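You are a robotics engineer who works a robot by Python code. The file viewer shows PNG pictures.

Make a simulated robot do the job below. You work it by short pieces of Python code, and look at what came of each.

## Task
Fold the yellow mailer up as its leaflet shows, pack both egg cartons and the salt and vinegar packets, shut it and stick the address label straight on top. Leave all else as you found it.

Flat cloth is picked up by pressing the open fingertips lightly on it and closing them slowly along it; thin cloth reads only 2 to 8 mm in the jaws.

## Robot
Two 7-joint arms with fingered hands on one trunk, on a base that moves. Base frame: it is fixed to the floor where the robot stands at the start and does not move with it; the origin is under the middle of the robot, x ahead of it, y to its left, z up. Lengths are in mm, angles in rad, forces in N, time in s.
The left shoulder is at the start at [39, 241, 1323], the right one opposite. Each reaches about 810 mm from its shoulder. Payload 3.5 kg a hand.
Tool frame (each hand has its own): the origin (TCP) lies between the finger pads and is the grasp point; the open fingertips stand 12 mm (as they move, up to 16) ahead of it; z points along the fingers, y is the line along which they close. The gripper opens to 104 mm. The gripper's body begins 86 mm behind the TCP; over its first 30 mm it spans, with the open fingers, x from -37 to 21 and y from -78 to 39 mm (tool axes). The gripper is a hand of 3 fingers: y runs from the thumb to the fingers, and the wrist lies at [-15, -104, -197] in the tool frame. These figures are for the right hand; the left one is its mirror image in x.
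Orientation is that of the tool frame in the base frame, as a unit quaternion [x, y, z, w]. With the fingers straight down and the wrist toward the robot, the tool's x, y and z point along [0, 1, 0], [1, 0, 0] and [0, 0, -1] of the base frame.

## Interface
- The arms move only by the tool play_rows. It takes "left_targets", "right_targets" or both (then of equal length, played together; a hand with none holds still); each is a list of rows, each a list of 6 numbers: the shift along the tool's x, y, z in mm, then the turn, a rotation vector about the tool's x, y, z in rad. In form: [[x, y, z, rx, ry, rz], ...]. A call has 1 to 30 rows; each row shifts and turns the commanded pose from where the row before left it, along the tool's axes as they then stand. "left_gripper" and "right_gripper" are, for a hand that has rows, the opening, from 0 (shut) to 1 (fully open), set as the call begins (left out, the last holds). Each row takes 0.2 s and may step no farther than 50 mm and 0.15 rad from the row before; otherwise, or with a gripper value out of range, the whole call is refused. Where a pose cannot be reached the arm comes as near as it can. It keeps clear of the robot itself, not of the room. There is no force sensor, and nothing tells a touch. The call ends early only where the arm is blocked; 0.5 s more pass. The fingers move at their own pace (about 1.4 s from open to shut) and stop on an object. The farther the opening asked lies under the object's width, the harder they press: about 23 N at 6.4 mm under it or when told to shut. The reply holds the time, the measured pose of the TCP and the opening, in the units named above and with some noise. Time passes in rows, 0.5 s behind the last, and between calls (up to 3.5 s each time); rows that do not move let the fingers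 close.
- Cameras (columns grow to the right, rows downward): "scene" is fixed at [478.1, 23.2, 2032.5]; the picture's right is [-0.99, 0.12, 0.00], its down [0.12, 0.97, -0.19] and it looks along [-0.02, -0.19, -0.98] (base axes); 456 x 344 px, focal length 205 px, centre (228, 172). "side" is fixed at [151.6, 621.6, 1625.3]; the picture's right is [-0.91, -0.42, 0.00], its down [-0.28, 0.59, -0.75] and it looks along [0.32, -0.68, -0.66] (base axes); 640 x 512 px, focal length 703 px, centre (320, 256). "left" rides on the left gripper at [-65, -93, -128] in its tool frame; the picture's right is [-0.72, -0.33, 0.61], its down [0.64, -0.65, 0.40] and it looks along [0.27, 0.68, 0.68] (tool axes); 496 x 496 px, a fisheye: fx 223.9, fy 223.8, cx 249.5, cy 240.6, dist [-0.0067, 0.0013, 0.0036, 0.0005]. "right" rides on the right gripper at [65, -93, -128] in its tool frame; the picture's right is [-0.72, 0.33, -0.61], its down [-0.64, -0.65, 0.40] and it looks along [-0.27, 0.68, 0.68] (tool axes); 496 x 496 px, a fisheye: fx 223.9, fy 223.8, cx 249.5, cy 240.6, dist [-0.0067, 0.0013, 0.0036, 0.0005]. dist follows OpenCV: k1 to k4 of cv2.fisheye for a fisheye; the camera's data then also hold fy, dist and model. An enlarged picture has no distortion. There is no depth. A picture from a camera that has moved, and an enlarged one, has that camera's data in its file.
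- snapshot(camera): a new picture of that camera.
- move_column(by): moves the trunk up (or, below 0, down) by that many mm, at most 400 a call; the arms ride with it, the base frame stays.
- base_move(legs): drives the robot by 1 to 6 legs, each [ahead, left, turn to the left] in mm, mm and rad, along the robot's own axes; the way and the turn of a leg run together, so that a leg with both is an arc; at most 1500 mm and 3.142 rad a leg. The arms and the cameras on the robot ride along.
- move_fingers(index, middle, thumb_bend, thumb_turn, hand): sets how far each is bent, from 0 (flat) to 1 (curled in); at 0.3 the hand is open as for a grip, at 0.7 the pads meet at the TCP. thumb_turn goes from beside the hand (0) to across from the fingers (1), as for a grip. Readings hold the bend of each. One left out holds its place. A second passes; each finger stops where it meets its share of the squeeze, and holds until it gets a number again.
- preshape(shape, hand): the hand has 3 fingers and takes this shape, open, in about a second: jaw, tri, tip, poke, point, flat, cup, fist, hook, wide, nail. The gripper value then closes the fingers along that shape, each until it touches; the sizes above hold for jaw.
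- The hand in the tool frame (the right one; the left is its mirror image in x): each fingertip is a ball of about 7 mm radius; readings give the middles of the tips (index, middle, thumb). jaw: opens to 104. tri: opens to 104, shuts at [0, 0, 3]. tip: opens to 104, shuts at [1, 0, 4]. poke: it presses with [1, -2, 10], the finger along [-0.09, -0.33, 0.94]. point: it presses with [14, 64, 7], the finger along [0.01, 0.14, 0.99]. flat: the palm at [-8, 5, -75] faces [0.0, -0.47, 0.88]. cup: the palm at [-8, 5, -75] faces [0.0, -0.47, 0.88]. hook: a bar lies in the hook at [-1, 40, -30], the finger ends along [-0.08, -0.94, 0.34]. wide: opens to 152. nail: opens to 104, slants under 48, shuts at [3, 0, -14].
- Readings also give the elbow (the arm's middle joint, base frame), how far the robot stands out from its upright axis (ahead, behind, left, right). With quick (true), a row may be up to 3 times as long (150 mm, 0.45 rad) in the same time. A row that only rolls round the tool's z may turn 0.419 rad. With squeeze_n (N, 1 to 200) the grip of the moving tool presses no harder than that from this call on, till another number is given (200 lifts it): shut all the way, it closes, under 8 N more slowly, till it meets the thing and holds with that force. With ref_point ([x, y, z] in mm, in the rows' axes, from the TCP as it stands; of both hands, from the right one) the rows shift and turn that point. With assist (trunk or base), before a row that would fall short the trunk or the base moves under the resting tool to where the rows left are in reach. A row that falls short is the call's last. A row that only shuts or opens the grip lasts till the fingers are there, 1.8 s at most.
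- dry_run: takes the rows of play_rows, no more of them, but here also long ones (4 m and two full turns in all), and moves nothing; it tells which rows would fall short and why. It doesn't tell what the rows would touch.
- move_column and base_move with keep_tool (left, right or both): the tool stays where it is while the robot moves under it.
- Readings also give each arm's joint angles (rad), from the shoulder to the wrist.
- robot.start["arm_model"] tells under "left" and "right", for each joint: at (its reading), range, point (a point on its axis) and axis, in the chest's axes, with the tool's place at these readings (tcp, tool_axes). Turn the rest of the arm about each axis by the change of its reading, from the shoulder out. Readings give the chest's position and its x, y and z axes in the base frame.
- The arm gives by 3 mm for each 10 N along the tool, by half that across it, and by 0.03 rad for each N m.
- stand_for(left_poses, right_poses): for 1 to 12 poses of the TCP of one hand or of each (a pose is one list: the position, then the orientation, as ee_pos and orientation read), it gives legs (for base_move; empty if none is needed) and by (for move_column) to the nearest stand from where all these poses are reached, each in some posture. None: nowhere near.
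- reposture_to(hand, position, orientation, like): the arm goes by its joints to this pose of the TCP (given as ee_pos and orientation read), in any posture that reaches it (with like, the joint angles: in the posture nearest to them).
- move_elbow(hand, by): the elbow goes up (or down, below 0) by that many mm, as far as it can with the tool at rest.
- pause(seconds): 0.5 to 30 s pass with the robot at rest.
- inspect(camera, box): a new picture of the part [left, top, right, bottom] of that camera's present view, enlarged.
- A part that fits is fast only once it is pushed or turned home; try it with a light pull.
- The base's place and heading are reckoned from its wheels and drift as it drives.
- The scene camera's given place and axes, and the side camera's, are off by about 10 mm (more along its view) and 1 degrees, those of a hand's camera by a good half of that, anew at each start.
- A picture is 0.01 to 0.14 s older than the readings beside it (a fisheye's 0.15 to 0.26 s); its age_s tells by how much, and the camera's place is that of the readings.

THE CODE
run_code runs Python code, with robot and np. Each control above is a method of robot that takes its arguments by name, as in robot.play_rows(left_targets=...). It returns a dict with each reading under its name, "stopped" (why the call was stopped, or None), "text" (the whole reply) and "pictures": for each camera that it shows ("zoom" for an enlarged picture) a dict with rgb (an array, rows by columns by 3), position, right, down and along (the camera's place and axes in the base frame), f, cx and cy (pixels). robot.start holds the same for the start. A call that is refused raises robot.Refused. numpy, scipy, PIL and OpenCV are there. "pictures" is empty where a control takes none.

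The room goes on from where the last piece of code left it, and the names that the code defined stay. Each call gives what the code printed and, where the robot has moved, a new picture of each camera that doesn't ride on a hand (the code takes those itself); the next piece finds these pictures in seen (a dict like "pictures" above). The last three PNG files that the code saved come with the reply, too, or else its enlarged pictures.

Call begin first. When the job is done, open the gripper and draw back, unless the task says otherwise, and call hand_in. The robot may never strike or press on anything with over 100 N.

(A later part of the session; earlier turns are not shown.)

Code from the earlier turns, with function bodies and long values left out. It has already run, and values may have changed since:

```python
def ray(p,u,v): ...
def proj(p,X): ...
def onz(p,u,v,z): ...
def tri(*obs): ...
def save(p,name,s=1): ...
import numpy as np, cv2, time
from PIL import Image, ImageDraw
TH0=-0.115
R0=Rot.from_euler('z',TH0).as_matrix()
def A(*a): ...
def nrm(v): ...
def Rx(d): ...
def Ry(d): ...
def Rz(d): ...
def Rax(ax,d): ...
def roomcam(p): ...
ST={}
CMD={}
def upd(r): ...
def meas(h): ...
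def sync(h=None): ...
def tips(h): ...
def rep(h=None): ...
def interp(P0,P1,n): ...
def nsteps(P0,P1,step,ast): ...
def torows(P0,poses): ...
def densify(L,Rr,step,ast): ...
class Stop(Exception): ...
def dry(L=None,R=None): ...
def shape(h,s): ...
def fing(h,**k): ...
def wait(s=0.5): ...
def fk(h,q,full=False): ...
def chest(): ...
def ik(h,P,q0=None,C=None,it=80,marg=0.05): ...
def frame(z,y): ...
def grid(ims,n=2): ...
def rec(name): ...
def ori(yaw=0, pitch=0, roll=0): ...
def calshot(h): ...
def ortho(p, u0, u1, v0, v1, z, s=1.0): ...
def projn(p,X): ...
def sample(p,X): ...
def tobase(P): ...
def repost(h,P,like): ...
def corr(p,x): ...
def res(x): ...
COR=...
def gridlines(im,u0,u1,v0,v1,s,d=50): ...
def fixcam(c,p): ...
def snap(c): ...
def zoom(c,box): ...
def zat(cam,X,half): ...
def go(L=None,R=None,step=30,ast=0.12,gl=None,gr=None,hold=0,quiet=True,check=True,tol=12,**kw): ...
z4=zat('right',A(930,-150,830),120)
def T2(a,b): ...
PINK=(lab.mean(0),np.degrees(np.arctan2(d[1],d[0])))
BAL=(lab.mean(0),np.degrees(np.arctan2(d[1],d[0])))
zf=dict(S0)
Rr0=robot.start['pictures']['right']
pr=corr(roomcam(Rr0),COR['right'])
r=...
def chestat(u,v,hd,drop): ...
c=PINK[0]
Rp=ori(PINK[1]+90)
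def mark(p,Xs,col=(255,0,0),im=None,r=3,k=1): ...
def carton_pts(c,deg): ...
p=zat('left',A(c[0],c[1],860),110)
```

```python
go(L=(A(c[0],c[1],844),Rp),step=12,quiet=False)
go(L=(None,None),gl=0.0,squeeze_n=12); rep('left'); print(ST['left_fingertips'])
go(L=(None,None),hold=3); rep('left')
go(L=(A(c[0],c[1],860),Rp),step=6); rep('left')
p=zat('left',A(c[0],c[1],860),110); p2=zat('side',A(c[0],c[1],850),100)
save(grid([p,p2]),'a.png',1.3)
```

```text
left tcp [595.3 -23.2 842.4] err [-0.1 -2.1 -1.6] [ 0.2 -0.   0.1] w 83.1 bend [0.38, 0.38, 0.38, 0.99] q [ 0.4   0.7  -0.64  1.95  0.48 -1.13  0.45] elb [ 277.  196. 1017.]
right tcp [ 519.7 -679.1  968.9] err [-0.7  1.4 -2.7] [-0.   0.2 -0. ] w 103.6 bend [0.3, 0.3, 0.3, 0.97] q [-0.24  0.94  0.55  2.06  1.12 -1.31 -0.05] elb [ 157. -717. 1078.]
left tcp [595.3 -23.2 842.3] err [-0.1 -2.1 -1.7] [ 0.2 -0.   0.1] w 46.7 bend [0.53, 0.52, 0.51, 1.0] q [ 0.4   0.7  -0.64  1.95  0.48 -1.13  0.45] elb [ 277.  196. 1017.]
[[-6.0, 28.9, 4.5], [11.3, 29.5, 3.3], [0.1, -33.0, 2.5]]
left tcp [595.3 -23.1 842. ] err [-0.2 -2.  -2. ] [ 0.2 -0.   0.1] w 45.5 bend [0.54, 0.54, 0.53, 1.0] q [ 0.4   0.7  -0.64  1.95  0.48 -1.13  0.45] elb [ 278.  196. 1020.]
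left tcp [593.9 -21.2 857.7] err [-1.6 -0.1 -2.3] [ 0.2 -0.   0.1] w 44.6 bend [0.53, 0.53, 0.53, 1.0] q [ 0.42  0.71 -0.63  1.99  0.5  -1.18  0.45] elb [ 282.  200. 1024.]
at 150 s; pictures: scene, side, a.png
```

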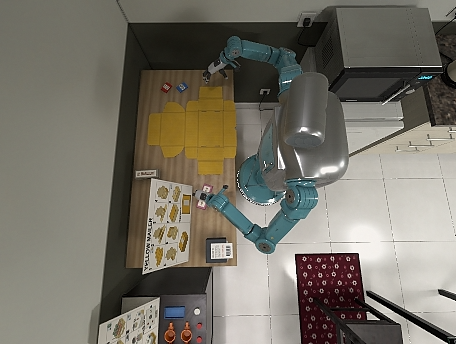

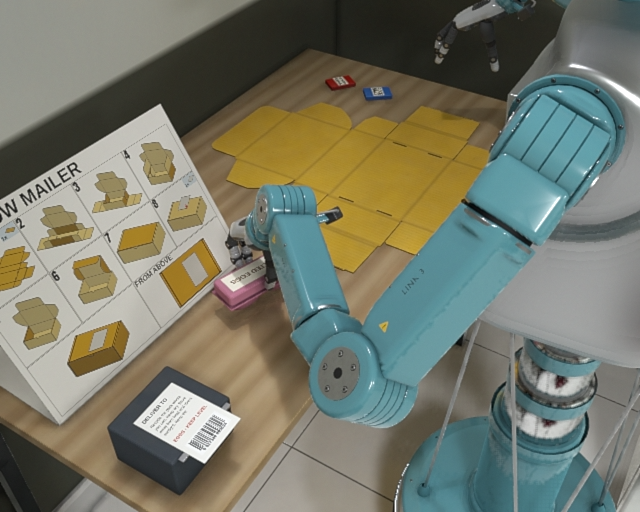

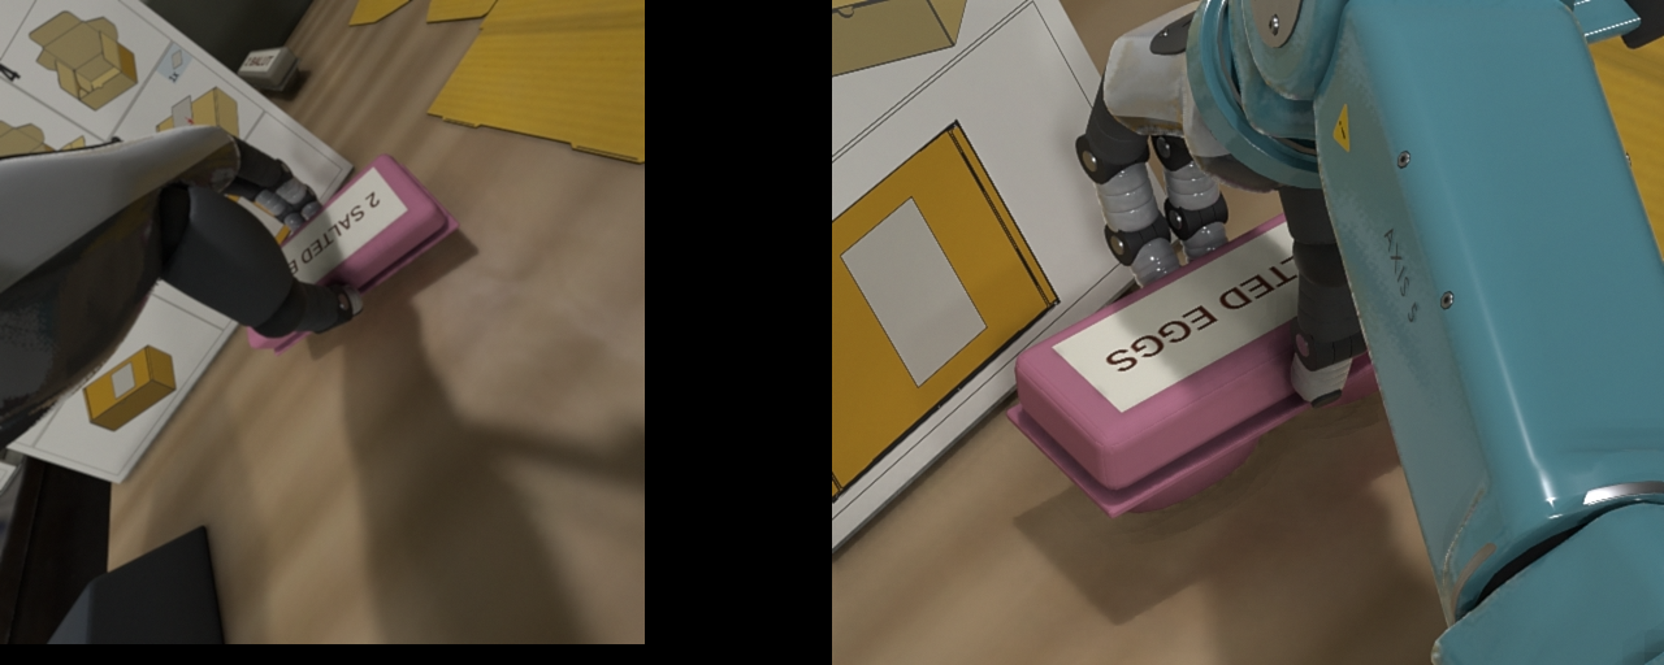

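```python
go(L=[(A(588,105,860),ori(0))],step=15,ast=0.06)
go(L=(A(588,105,843.5),None),step=4,hold=1); rep('left')
go(L=(None,None),gl=0.72); rep('left')
go(L=(A(588,105,900),None),step=12)
go(L=(A(560,0,980),ori(-20)),R=(A(560,-620,970),ori(20)))
z1=zat('scene',A(588,105,830),110)
save(mark(z1,carton_pts((588,105),90),k=2),'a.png')
```

```text
left tcp [588.2 104.3 842.2] err [ 0.2 -0.7 -1.3] [ 0.2  0.  -0.1] w 44.6 bend [0.54, 0.53, 0.53, 1.0] q [ 0.2   0.9  -0.41  1.95  0.5  -1.06  0.63] elb [ 233.  247. 1052.]
left tcp [587.7 104.7 841.9] err [-0.3 -0.3 -1.6] [ 0.2  0.  -0.1] w 76.1 bend [0.41, 0.41, 0.41, 0.99] q [ 0.21  0.9  -0.41  1.94  0.5  -1.05  0.63] elb [ 229.  246. 1052.]
at 158 s; pictures: scene, side, a.png
```

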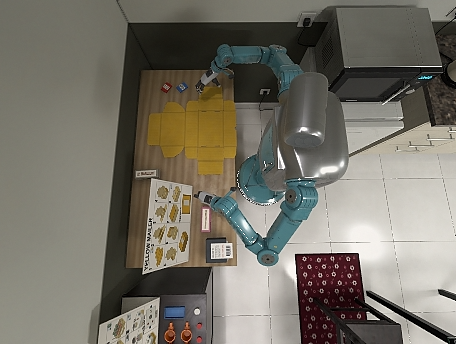

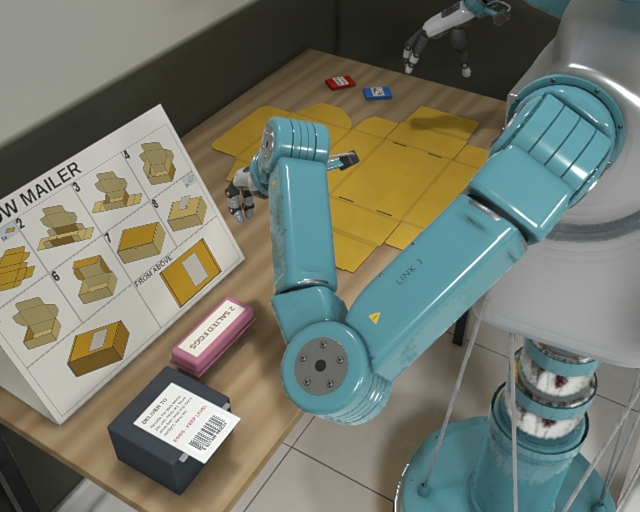

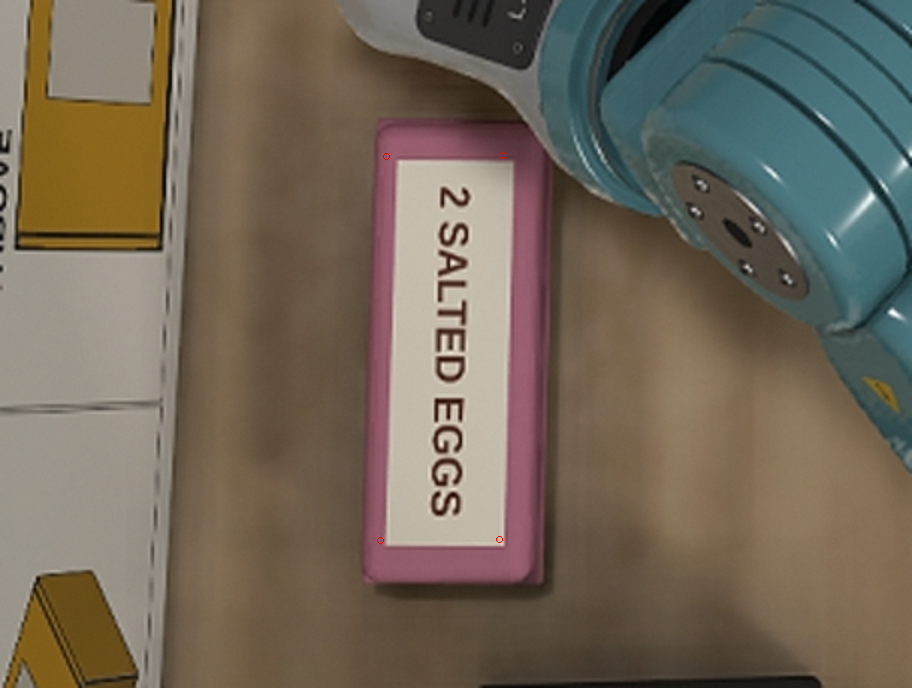

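```python
def basepose():
    x,y,hd=ST['robot x, y, heading']; p=R0.T@A(x,y,0); return p[0],p[1],np.degrees(hd-TH0)
def base_to(u,v,hd,**kw):
    u0,v0,h0=basepose(); d=Rz(-h0)@A(u-u0,v-v0,0); legs=[]
    if np.hypot(d[0],d[1])>2: legs.append([float(d[0]),float(d[1]),0])
    if abs(hd-h0)>0.5: legs.append([0,0,float(np.radians(hd-h0))])
    r=upd(robot.base_move(legs=legs,**kw)); sync(); print(r['stopped'],np.round(basepose(),1),[l for l in r['text'].split('\n') if l.split(':')[0] not in robot.start])
base_to(190,-310,-22); rep()
def Rb(a): return Rz(3.2)@frame([np.cos(np.radians(a)),0,-np.sin(np.radians(a))],[0,1,0])
for a in (45,52,60): print(a,dry(L=[(A(800,-260,960),Rb(a)),(A(925,-185,900),Rb(a)),(A(927,-155,843),Rb(a))]))
```

```text
None [ 189.4 -302.7  -22.2] []
left tcp [ 671.5 -261.3  979.3] err [0. 0. 0.] [0. 0. 0.] w 76.2 bend [0.41, 0.41, 0.41, 0.99] q [ 0.53  0.88 -0.47  2.3   0.78 -1.46  0.52] elb [ 517.   61. 1071.]
right tcp [ 435.  -834.7  968.4] err [0. 0. 0.] [0. 0. 0.] w 103.6 bend [0.3, 0.3, 0.3, 0.97] q [ 0.01  1.02  0.22  2.04  1.14 -1.25 -0.05] elb [  66. -797. 1089.]
45 every row is in reach
left fingertips at the last pose, as now bent (base frame): [[912.0, -217.0, 845.0], [900.0, -216.0, 832.0], [902.0, -307.0, 841.0]]
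52 every row is in reach
left fingertips at the last pose, as now bent (base frame): [[913.0, -217.0, 844.0], [899.0, -216.0, 833.0], [902.0, -307.0, 841.0]]
60 every row is in reach
left fingertips at the last pose, as now bent (base frame): [[912.0, -217.0, 842.0], [898.0, -215.0, 834.0], [901.0, -307.0, 840.0]]
at 160 s; pictures: scene, side
```

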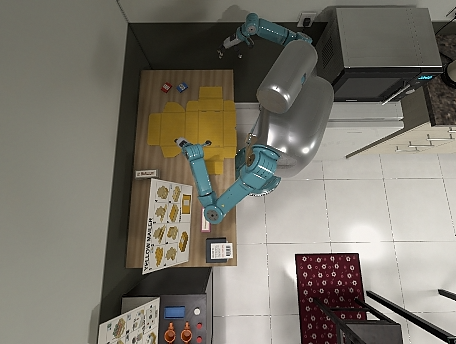

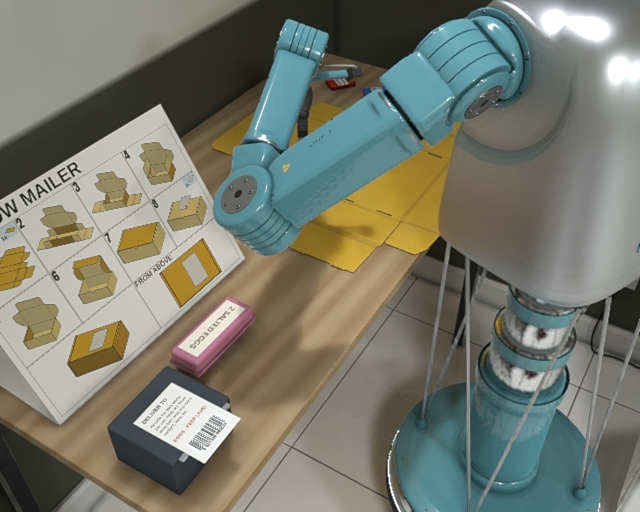

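```python
Rg=Rb(56)
go(L=[(A(800,-280,960),Rg),(A(900,-215,905),Rg)],quiet=False)
p=zat('left',A(900,-160,850),130); p2=zat('scene',A(880,-180,900),150)
save(grid([mark(p,carton_pts(*BAL)+list(tips('left')),k=1.6),mark(p2,list(tips('left')),k=2)]),'a.png')
```

```text
left tcp [ 901.4 -215.6  905.7] err [ 1.4 -0.6  0.7] [-0.1 -0.1 -0.1] w 76.2 bend [0.41, 0.41, 0.41, 0.99] q [ 0.85  0.07 -0.27  1.02 -0.61 -1.68  2.29] elb [ 548. -177. 1042.]
right tcp [ 434.6 -834.8  968.4] err [-0.4 -0.1  0. ] [-0.1  0.1 -0. ] w 103.6 bend [0.3, 0.3, 0.3, 0.97] q [ 0.01  1.02  0.22  2.04  1.14 -1.25 -0.05] elb [  63. -798. 1089.]
at 166 s; pictures: scene, side, a.png
```

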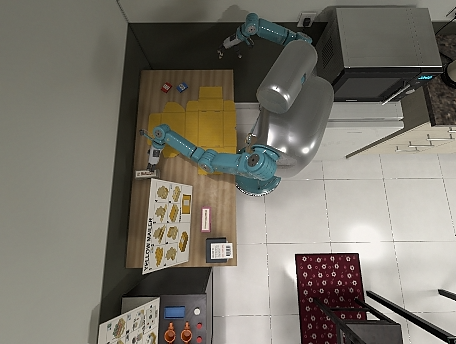

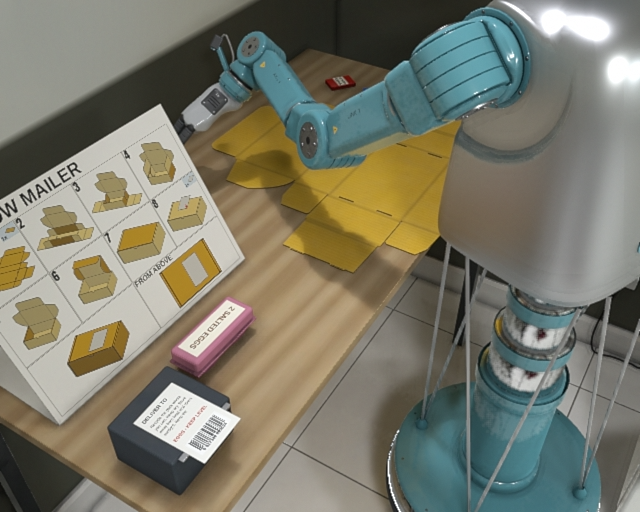

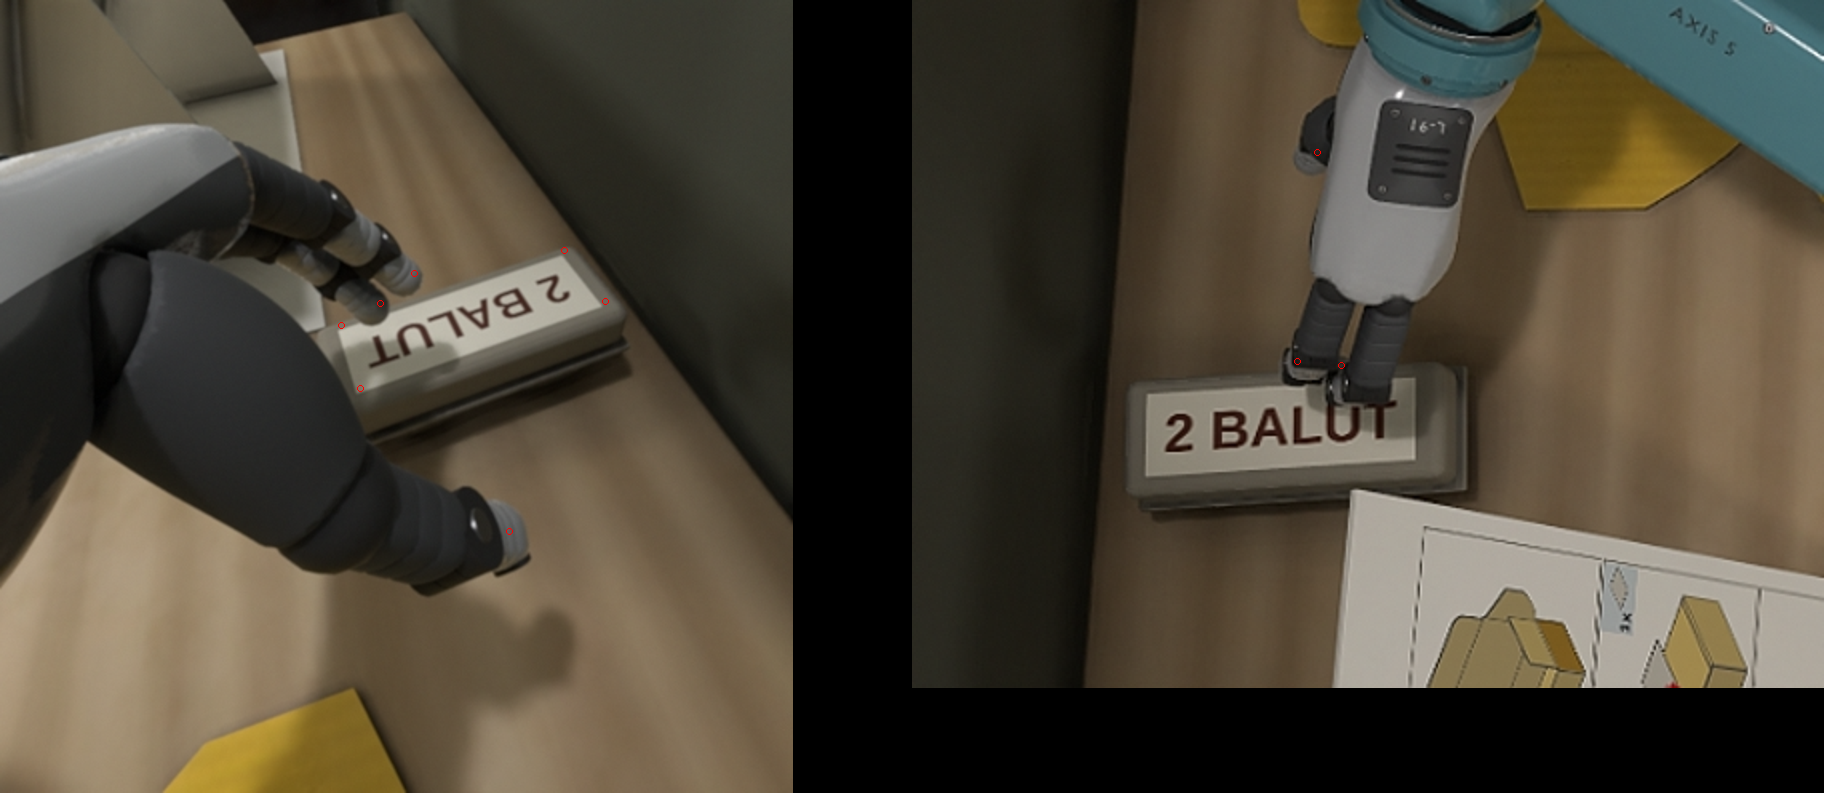

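```python
go(L=[(A(929,-156,882),Rg)],step=15); go(L=[(A(930,-155,843),Rg)],step=10,quiet=False)
go(L=(None,None),gl=0.0,squeeze_n=12); go(L=(None,None),hold=3); rep('left'); print(tips('left'))
go(L=(A(930,-157,858),Rg),step=5); rep('left')
p=zat('left',A(900,-160,850),130); p2=zat('right',A(930,-160,850),130)
save(grid([p,p2]),'a.png',1.5)
```

```text
left tcp [ 930.2 -156.8  845.8] err [ 0.2 -1.8  2.8] [ 0.  -0.2 -0.1] w 76.2 bend [0.41, 0.41, 0.41, 0.99] q [ 0.88  0.14 -0.22  0.73 -0.6  -1.4   2.38] elb [ 561. -157. 1049.]
right tcp [ 434.7 -834.9  968.5] err [-0.3 -0.2  0.1] [-0.1  0.1 -0. ] w 103.6 bend [0.3, 0.3, 0.3, 0.97] q [ 0.01  1.02  0.22  2.04  1.14 -1.25 -0.05] elb [  63. -798. 1089.]
left tcp [ 930.  -156.7  845.7] err [ 0.  -1.7  2.7] [-0.1  0.  -0.1] w 45.2 bend [0.54, 0.54, 0.53, 1.0] q [ 0.88  0.14 -0.22  0.73 -0.59 -1.4   2.37] elb [ 561. -157. 1049.]
[[ 935.55 -128.78  845.79]
 [ 921.83 -128.94  836.42]
 [ 933.45 -189.69  843.87]]
left tcp [ 930.8 -157.9  859.3] err [ 0.8 -0.9  1.3] [-0.3  0.  -0. ] w 45.4 bend [0.54, 0.53, 0.53, 1.0] q [ 0.87  0.14 -0.22  0.79 -0.59 -1.44  2.34] elb [ 562. -155. 1050.]
at 172 s; pictures: scene, side, a.png
```

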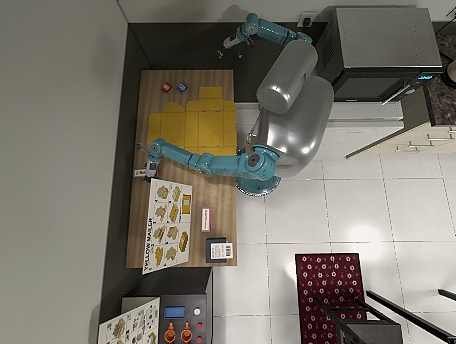

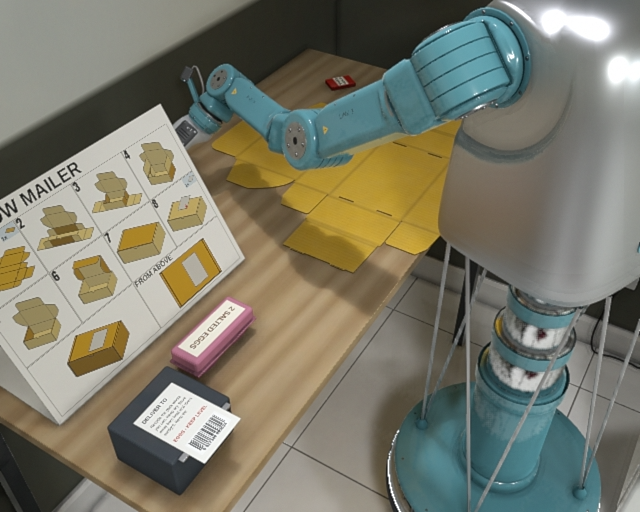

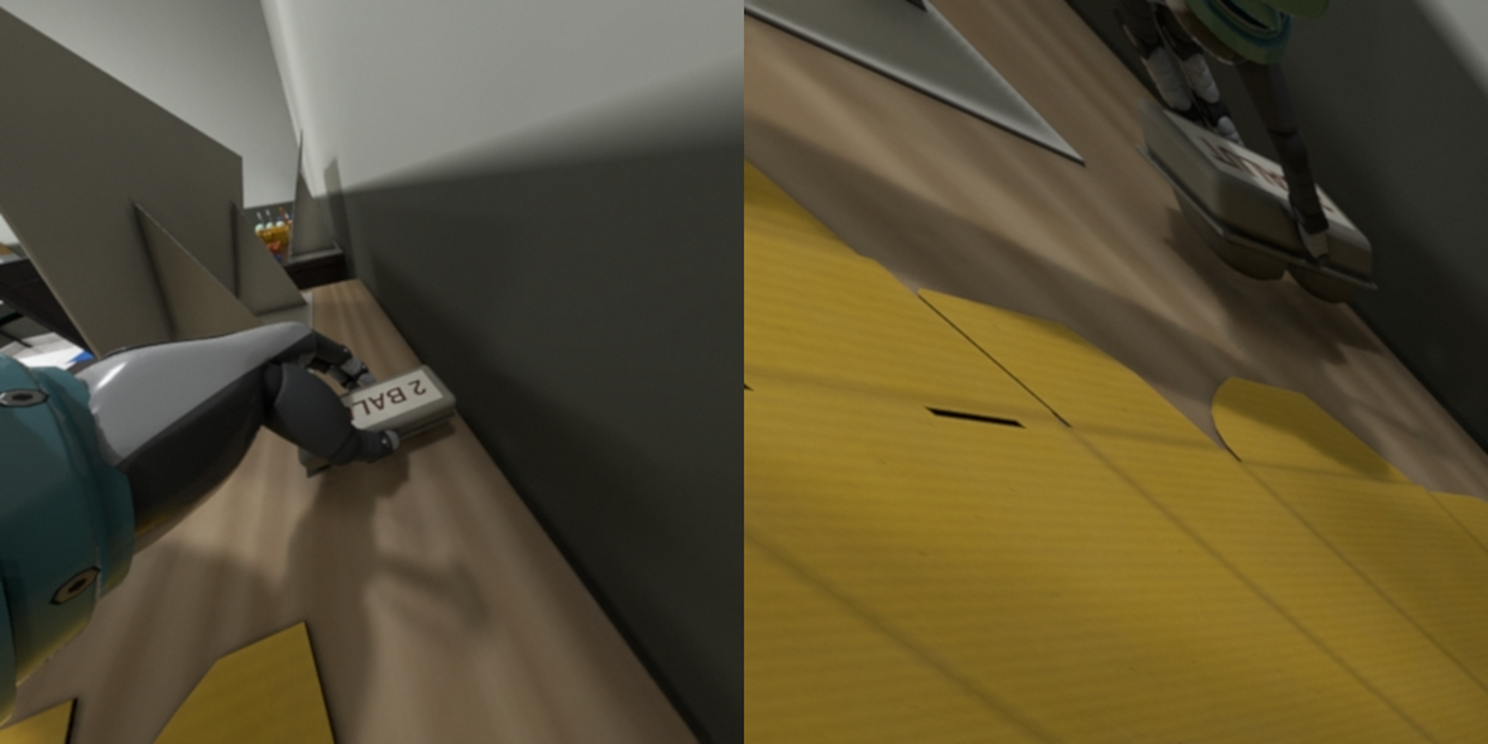

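```python
go(L=[(A(900,-220,880),Rg),(A(800,-260,885),Rz(-40)@Rg),(A(690,-260,885),Rz(-93.2)@Rg)],step=20,ast=0.08); rep('left')
base_to(165,-300,0,keep_tool='left'); rep()
print(dry(L=[(A(560,-120,885),Rz(-93.2)@Rg),(A(478,100,875),Rz(-93.2)@Rg),(A(478,100,846),Rz(-93.2)@Rg)]))
```

```text
left tcp [ 689.7 -259.5  885.4] err [-0.3  0.5  0.4] [ 0.1 -0.  -0.2] w 45.3 bend [0.54, 0.54, 0.54, 1.0] q [ 0.06  0.9  -0.4   2.15  0.35 -0.88  1.42] elb [ 439.   97. 1045.]
None [ 164.  -304.8    0.1] []
left tcp [ 690.2 -256.9  885.5] err [0. 0. 0.] [0. 0. 0.] w 45.3 bend [0.54, 0.54, 0.53, 1.0] q [ 0.62  0.45 -0.8   1.71  0.54 -0.92  1.03] elb [ 377.   50. 1014.]
right tcp [ 596.6 -697.4  969.7] err [0. 0. 0.] [0. 0. 0.] w 103.6 bend [0.3, 0.3, 0.3, 0.97] q [ 0.01  1.02  0.22  2.04  1.14 -1.25 -0.05] elb [ 239. -808. 1085.]
every row is in reach
left fingertips at the last pose, as now bent (base frame): [[513.0, 34.0, 847.0], [514.0, 48.0, 837.0], [453.0, 45.0, 845.0]]
at 182 s; pictures: scene, side
```

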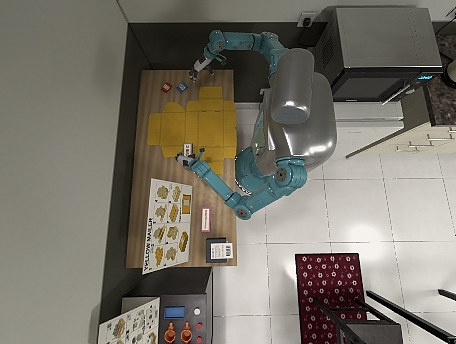

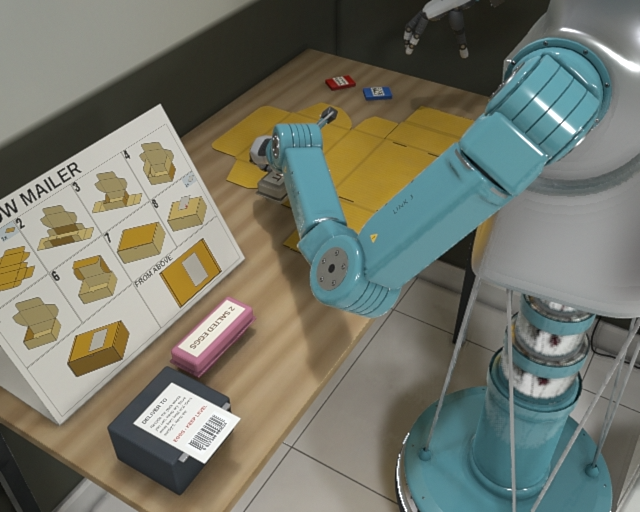

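```python
Rq=Rz(-93.2)@Rg
go(L=[(A(560,-150,885),Rq),(A(485,-40,880),Rq),(A(480,95,865),Rq)],step=22); rep('left')
e=meas('left')[0]-CMD['left'][0]
go(L=(A(480,95,845.3-e[2]),Rq),step=4,hold=1); rep('left')
go(L=(None,None),gl=0.72)
go(L=(A(480,115,900),Rq),step=12); go(L=[(A(500,60,950),Rq),(A(560,-150,950),ori(-30))]); rep('left')
z1=zat('scene',A(530,105,830),130)
save(mark(z1,carton_pts((480,95),90),k=2),'a.png')
```

```text
left tcp [479.8  92.5 865.1] err [-0.2 -2.5  0.1] [ 0.2 -0.1 -0.1] w 45.1 bend [0.54, 0.54, 0.54, 1.0] q [-0.85  1.06  0.46  1.88  1.94 -0.58 -0.32] elb [ 123.  205. 1142.]
left tcp [481.2  92.7 846.2] err [ 1.2 -2.3  1. ] [-0.  -0.1 -0.2] w 45.1 bend [0.54, 0.54, 0.54, 1.0] q [-0.76  1.05  0.36  1.82  1.95 -0.58 -0.38] elb [ 128.  203. 1130.]
left tcp [ 558.9 -153.4  952. ] err [-1.1 -3.4  2. ] [-0.   0.3  0.2] w 74.3 bend [0.41, 0.42, 0.42, 0.99] q [-1.03  2.4   0.65  2.35  0.51 -0.73  1.6 ] elb [ 439.  129. 1324.]
at 195 s; pictures: scene, side, a.png
```

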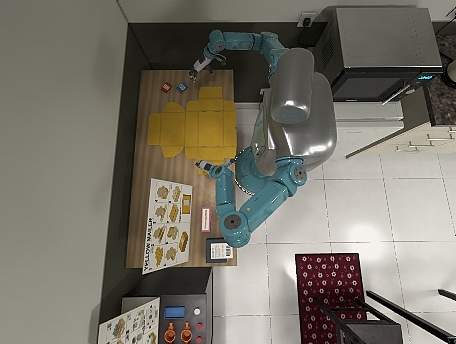

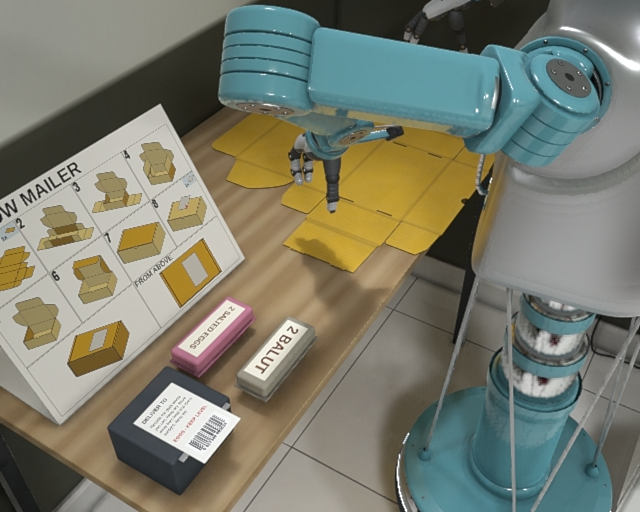

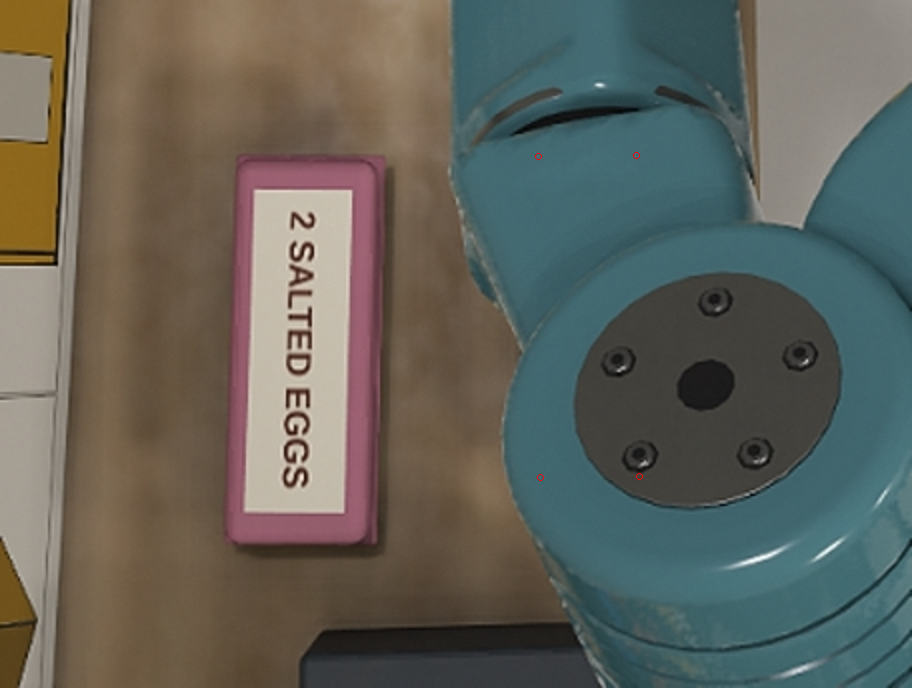

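```python
r=upd(robot.move_column(by=60)); sync()
r=upd(robot.move_elbow(hand='left',by=-250)); sync(); rep('left')
base_to(160,-365,0)
shape('left','jaw')
Rl=ori(-70)
go(L=[(A(590,-440,900),Rl),(A(590,-440,825),Rl)],R=(A(520,-720,970),ori(20))); rep()
for z in (819,817,815,813,811,809):
    go(L=(A(590,-440,z),Rl)); print(z,meas('left')[0].round(1),tips('left')[:,2].round(1),ST['left_fingertips'],ST['chest position'][2])
```

```text
left tcp [ 560.5 -151.7 1010.8] err [0. 0. 0.] [0. 0. 0.] w 74.3 bend [0.41, 0.42, 0.42, 0.99] q [-1.13  2.35  0.73  2.31  0.58 -0.73  1.48] elb [ 425.  139. 1367.]
None [ 162.7 -368.     0.3] []
DRY: ['left hand would fall short: row 2, 3, 4, 5, 6, 7, 8, 9, 10, 11, 12 (row 2: joint 1, 2 at its end (1 is at the shoulder); short by 8.0 mm and 0.017 rad; another posture of the arm reaches the last pose; with assist the robot looks for a place from which the rows are in reach)', 'left fingertips at the last pose, as now bent (base frame): [[543.0, -562.0, 822.0], [559.0, -558.0, 821.0], [521.0, -446.0, 823.0]]']
Traceback (most recent call last):
  File "code30", line 6, in <module>
    go(L=[(A(590,-440,900),Rl),(A(590,-440,825),Rl)],R=(A(520,-720,970),ori(20))); rep()
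    ~~^^^^^^^^^^^^^^^^^^^^^^^^^^^^^^^^^^^^^^^^^^^^^^^^^^^^^^^^^^^^^^^^^^^^^^^^^^^
  File "code18", line 26, in go
    if 'every row is in reach' not in t: print('DRY:',t.split('\n')[0:2]); raise Stop('dry')
                                                                           ^^^^^^^^^^^^^^^^^
Stop: dry
at 199 s; pictures: scene, side
```

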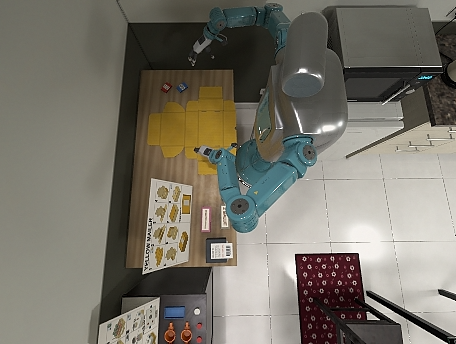

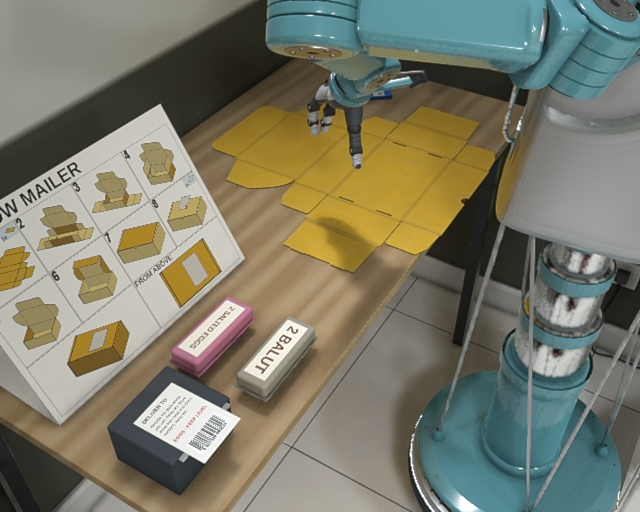

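```python
SEED=[0.3,0.6,-0.4,1.8,0.6,-1.2,0.2]
def natural(h,P_=None,seed=None):
    P_=P_ or CMD[h]; q,e,pts=ik(h,P_,seed or SEED); print('ik',q.round(2),round(e,3),'elbow',pts[3].round(0))
    if e>0.01: raise Stop('ik')
    return repost(h,P_,q)
natural('left',(A(600,-250,990),ori(-40)))
go(L=[(A(590,-440,900),Rl),(A(590,-440,825),Rl)],R=(A(540,-720,970),ori(20))); rep()
for z in (819,817,815,813,811,809):
    go(L=(A(590,-440,z),Rl)); print(z,meas('left')[0].round(1),tips('left')[:,2].round(1),ST['left_fingertips'],ST['chest position'][2])
```

```text
ik [ 0.52  0.48 -0.58  2.05  0.67 -1.45  0.11] 0.0 elbow [ 345.    1. 1066.]
left tcp [ 601.  -249.9  990.8] err [0. 0. 0.] [0. 0. 0.] w 98.6 bend [0.3, 0.3, 0.33, 0.97] q [ 0.53  0.48 -0.6   2.05  0.66 -1.44  0.13] elb [ 349.    4. 1071.]
left tcp [ 586.7 -440.6  825.5] err [-3.3 -0.6  0.5] [ 0.2  0.3 -0.1] w 98.6 bend [0.3, 0.3, 0.33, 0.97] q [ 0.62  0.03 -0.96  1.23  0.74 -0.95 -0.45] elb [ 376. -134. 1057.]
right tcp [ 539.1 -718.   969.5] err [-0.9  2.  -0.5] [ 0.  0. -0.] w 103.6 bend [0.3, 0.3, 0.3, 0.97] q [-0.28  1.01  0.17  2.17  0.96 -1.05  0.09] elb [ 185. -862. 1145.]
819 [ 587.5 -440.4  819.7] [816.6 814.6 818.5] [[-5.7, 59.5, 2.9], [11.2, 58.8, 4.8], [0.3, -58.0, 1.5]] 1305.2
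817 [ 588.2 -439.7  817.7] [814.6 812.6 816.5] [[-5.7, 59.5, 2.9], [11.2, 58.8, 4.8], [0.3, -58.0, 1.5]] 1305.2
815 [ 588.7 -440.   814.8] [811.7 809.7 813.6] [[-5.7, 59.5, 2.9], [11.2, 58.8, 4.8], [0.3, -58.0, 1.5]] 1305.2
813 [ 587.3 -439.8  813.4] [810.9 808.9 811.6] [[-5.7, 59.5, 2.9], [11.2, 58.8, 4.8], [0.3, -58.0, 1.5]] 1305.3
811 [ 589.6 -440.5  814.9] [812.8 811.8 812.6] [[-5.7, 59.5, 2.9], [10.5, 57.8, 3.9], [0.3, -58.0, 1.5]] 1304.3
809 [ 589.2 -440.9  813.4] [811.7 810.7 810.7] [[-5.7, 59.5, 2.9], [10.5, 57.8, 3.9], [0.3, -58.0, 1.5]] 1304.3
at 209 s; pictures: scene, side
```

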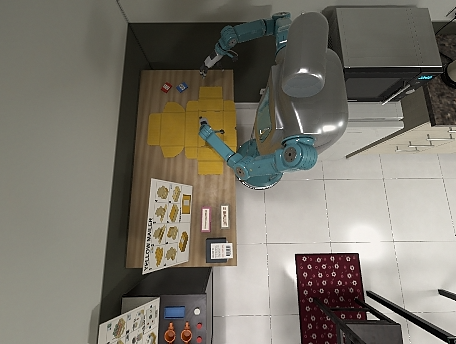

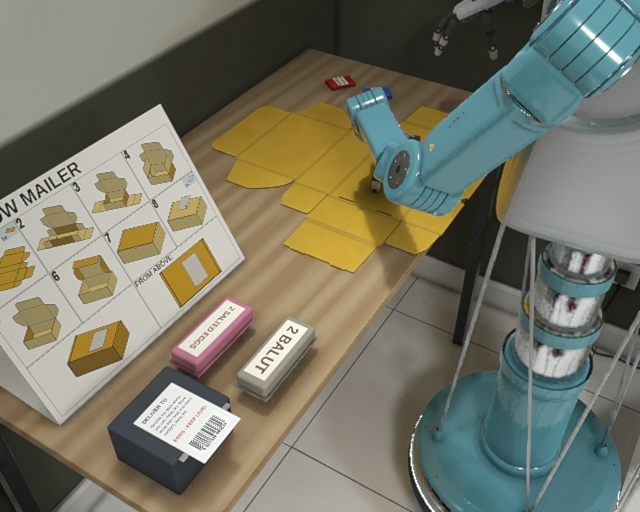

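```python
go(L=(A(590,-440,810.5),Rl))
go(L=(A(563,-368,810.5),Rl),step=8,hold=1); rep('left'); print(ST['left_fingertips'])
def top(z=802.7,cam='scene',c=(650,-380),half=330,s=1.6):
    p=zat(cam,A(c[0],c[1],z),half); return p,gridlines(ortho(p,c[0]-half,c[0]+half,c[1]-half*1.1,c[1]+half*1.1,z,s),c[0]-half,c[0]+half,c[1]-half*1.1,c[1]+half*1.1,s)
p,im=top(); save(im,'a.png')
save(snap('right'),'b.png',2)
```

```text
left tcp [ 561.5 -370.7  814.4] err [-1.5 -2.7  3.9] [-0.9 -0.3 -0.1] w 98.9 bend [0.3, 0.3, 0.33, 0.97] q [ 0.5   0.26 -0.93  1.47  0.79 -0.94 -0.49] elb [ 345.  -66. 1040.]
[[-5.7, 59.5, 2.9], [10.4, 59.3, 4.0], [-0.2, -59.7, 1.3]]
at 212 s; pictures: scene, side, a.png, b.png
```

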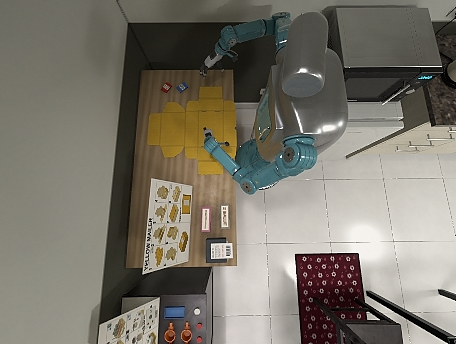

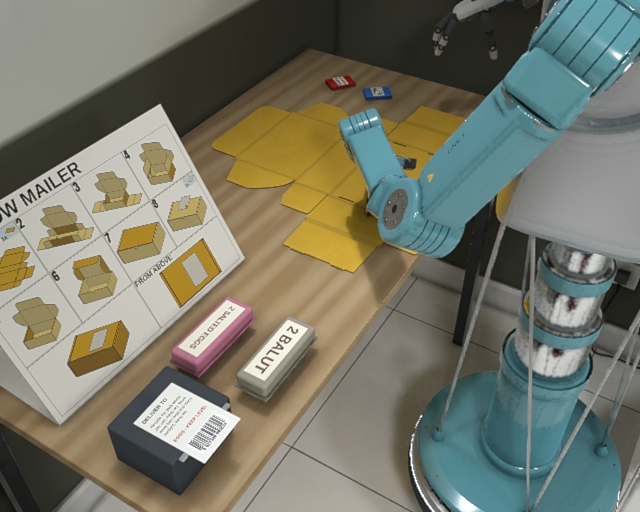

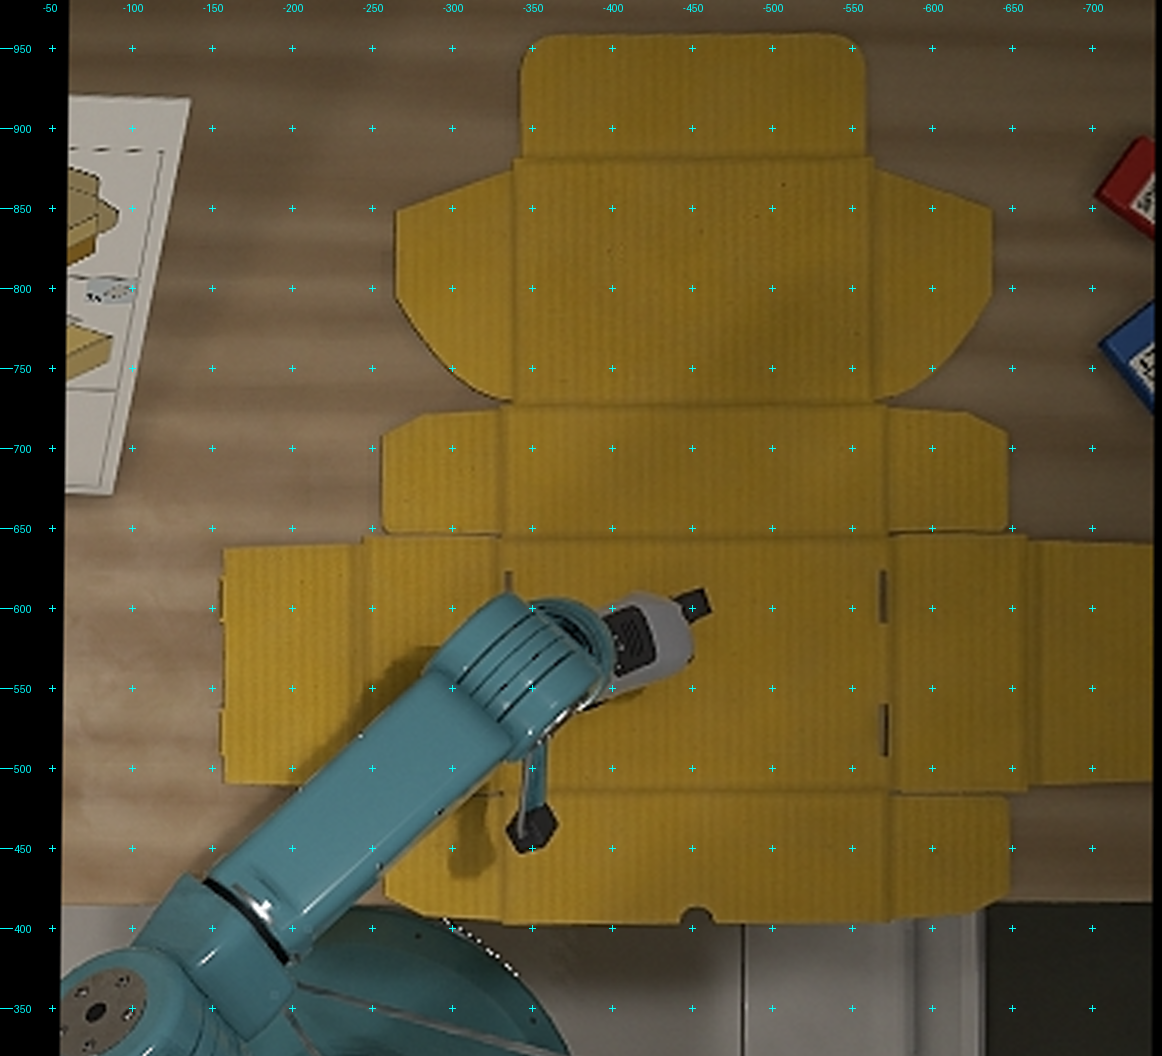

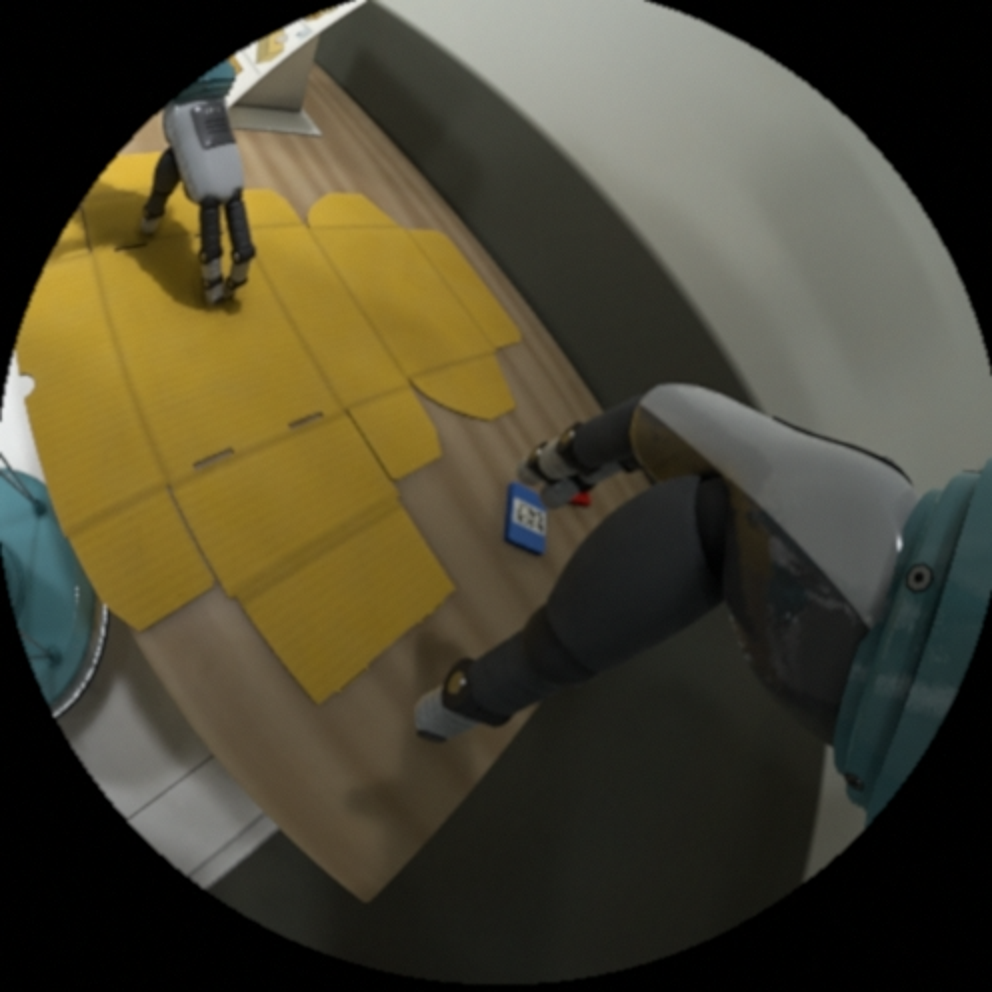

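```python
go(L=(A(563,-368,880),Rl))
shape('left','flat'); wait(1); print(ST['left_fingertips'])
def tipoff(h,i):
    t=np.array(ST[h+'_fingertips']); return t[i] if np.isscalar(i) else t[list(i)].mean(0)
def at(X,R,off): return (np.array(X,float)-R@off,R)
Rl=ori(-40,-8); off=tipoff('left',(0,1))
print((Rl@np.array(ST['left_fingertips']).T).T)
go(L=[at((650,-455,860),Rl,off),at((650,-455,822),Rl,off)]); rep('left'); print(tips('left'))
for z in (815,812,810,808,806):
    go(L=at((650,-455,z),Rl,off)); print(z,(meas('left')[0]-CMD['left'][0]).round(1),tips('left')[:,2].round(1),ST['left_fingertips'])
go(L=at((641,-431,806),Rl,off),step=6); print((meas('left')[0]-CMD['left'][0]).round(1),tips('left').round(1))
p,im=top(); save(im,'a.png')
save(zat('right',A(640,-430,830),120),'b.png',1.5)
```

```text
[[-11.3, 92.8, -20.5], [11.0, 105.9, -19.8], [-39.9, 56.6, -47.4]]
[[ 65.32 -69.56   7.39]
 [ 89.52 -60.75   4.87]
 [ 22.34 -70.83  39.06]]
left tcp [ 571.1 -389.6  815.3] err [-1.5  0.2 -0.6] [-0.3  0.3 -0.1] w 0.1 bend [0.01, 0.0, 0.7, 0.03] q [ 0.46  0.08 -0.9   1.45  0.27 -1.14  0.19] elb [ 336. -122. 1032.]
[[ 636.34 -459.26  822.68]
 [ 660.54 -450.5   820.  ]
 [ 593.52 -460.33  854.57]]
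815 [-2.8  0.1 -2.5] [813.8 811.1 845.7] [[-11.3, 92.8, -20.5], [11.0, 105.9, -19.8], [-39.9, 56.6, -47.4]]
812 [-1.9  0.6 -0.6] [812.7 810.  844.6] [[-11.3, 92.8, -20.5], [11.0, 105.9, -19.8], [-39.9, 56.6, -47.4]]
810 [-2.1 -1.2 -0.4] [811.3 808.3 843. ] [[-11.3, 92.8, -20.5], [10.8, 105.8, -19.4], [-39.9, 56.6, -47.4]]
808 [-1.2 -2.2  0.5] [810.6 807.7 842.2] [[-11.3, 92.8, -20.5], [10.8, 105.8, -19.4], [-39.9, 56.6, -47.4]]
806 [-1.9 -0.5  1.6] [810.4 808.  841.7] [[-11.3, 92.8, -20.5], [11.0, 107.0, -20.0], [-39.9, 56.6, -47.4]]
[-1.5 -3.   3.5] [[ 626.7 -438.7  813.2]
 [ 648.7 -430.4  809.3]
 [ 583.2 -439.1  844.1]]
at 222 s; pictures: scene, side, a.png, b.png
```

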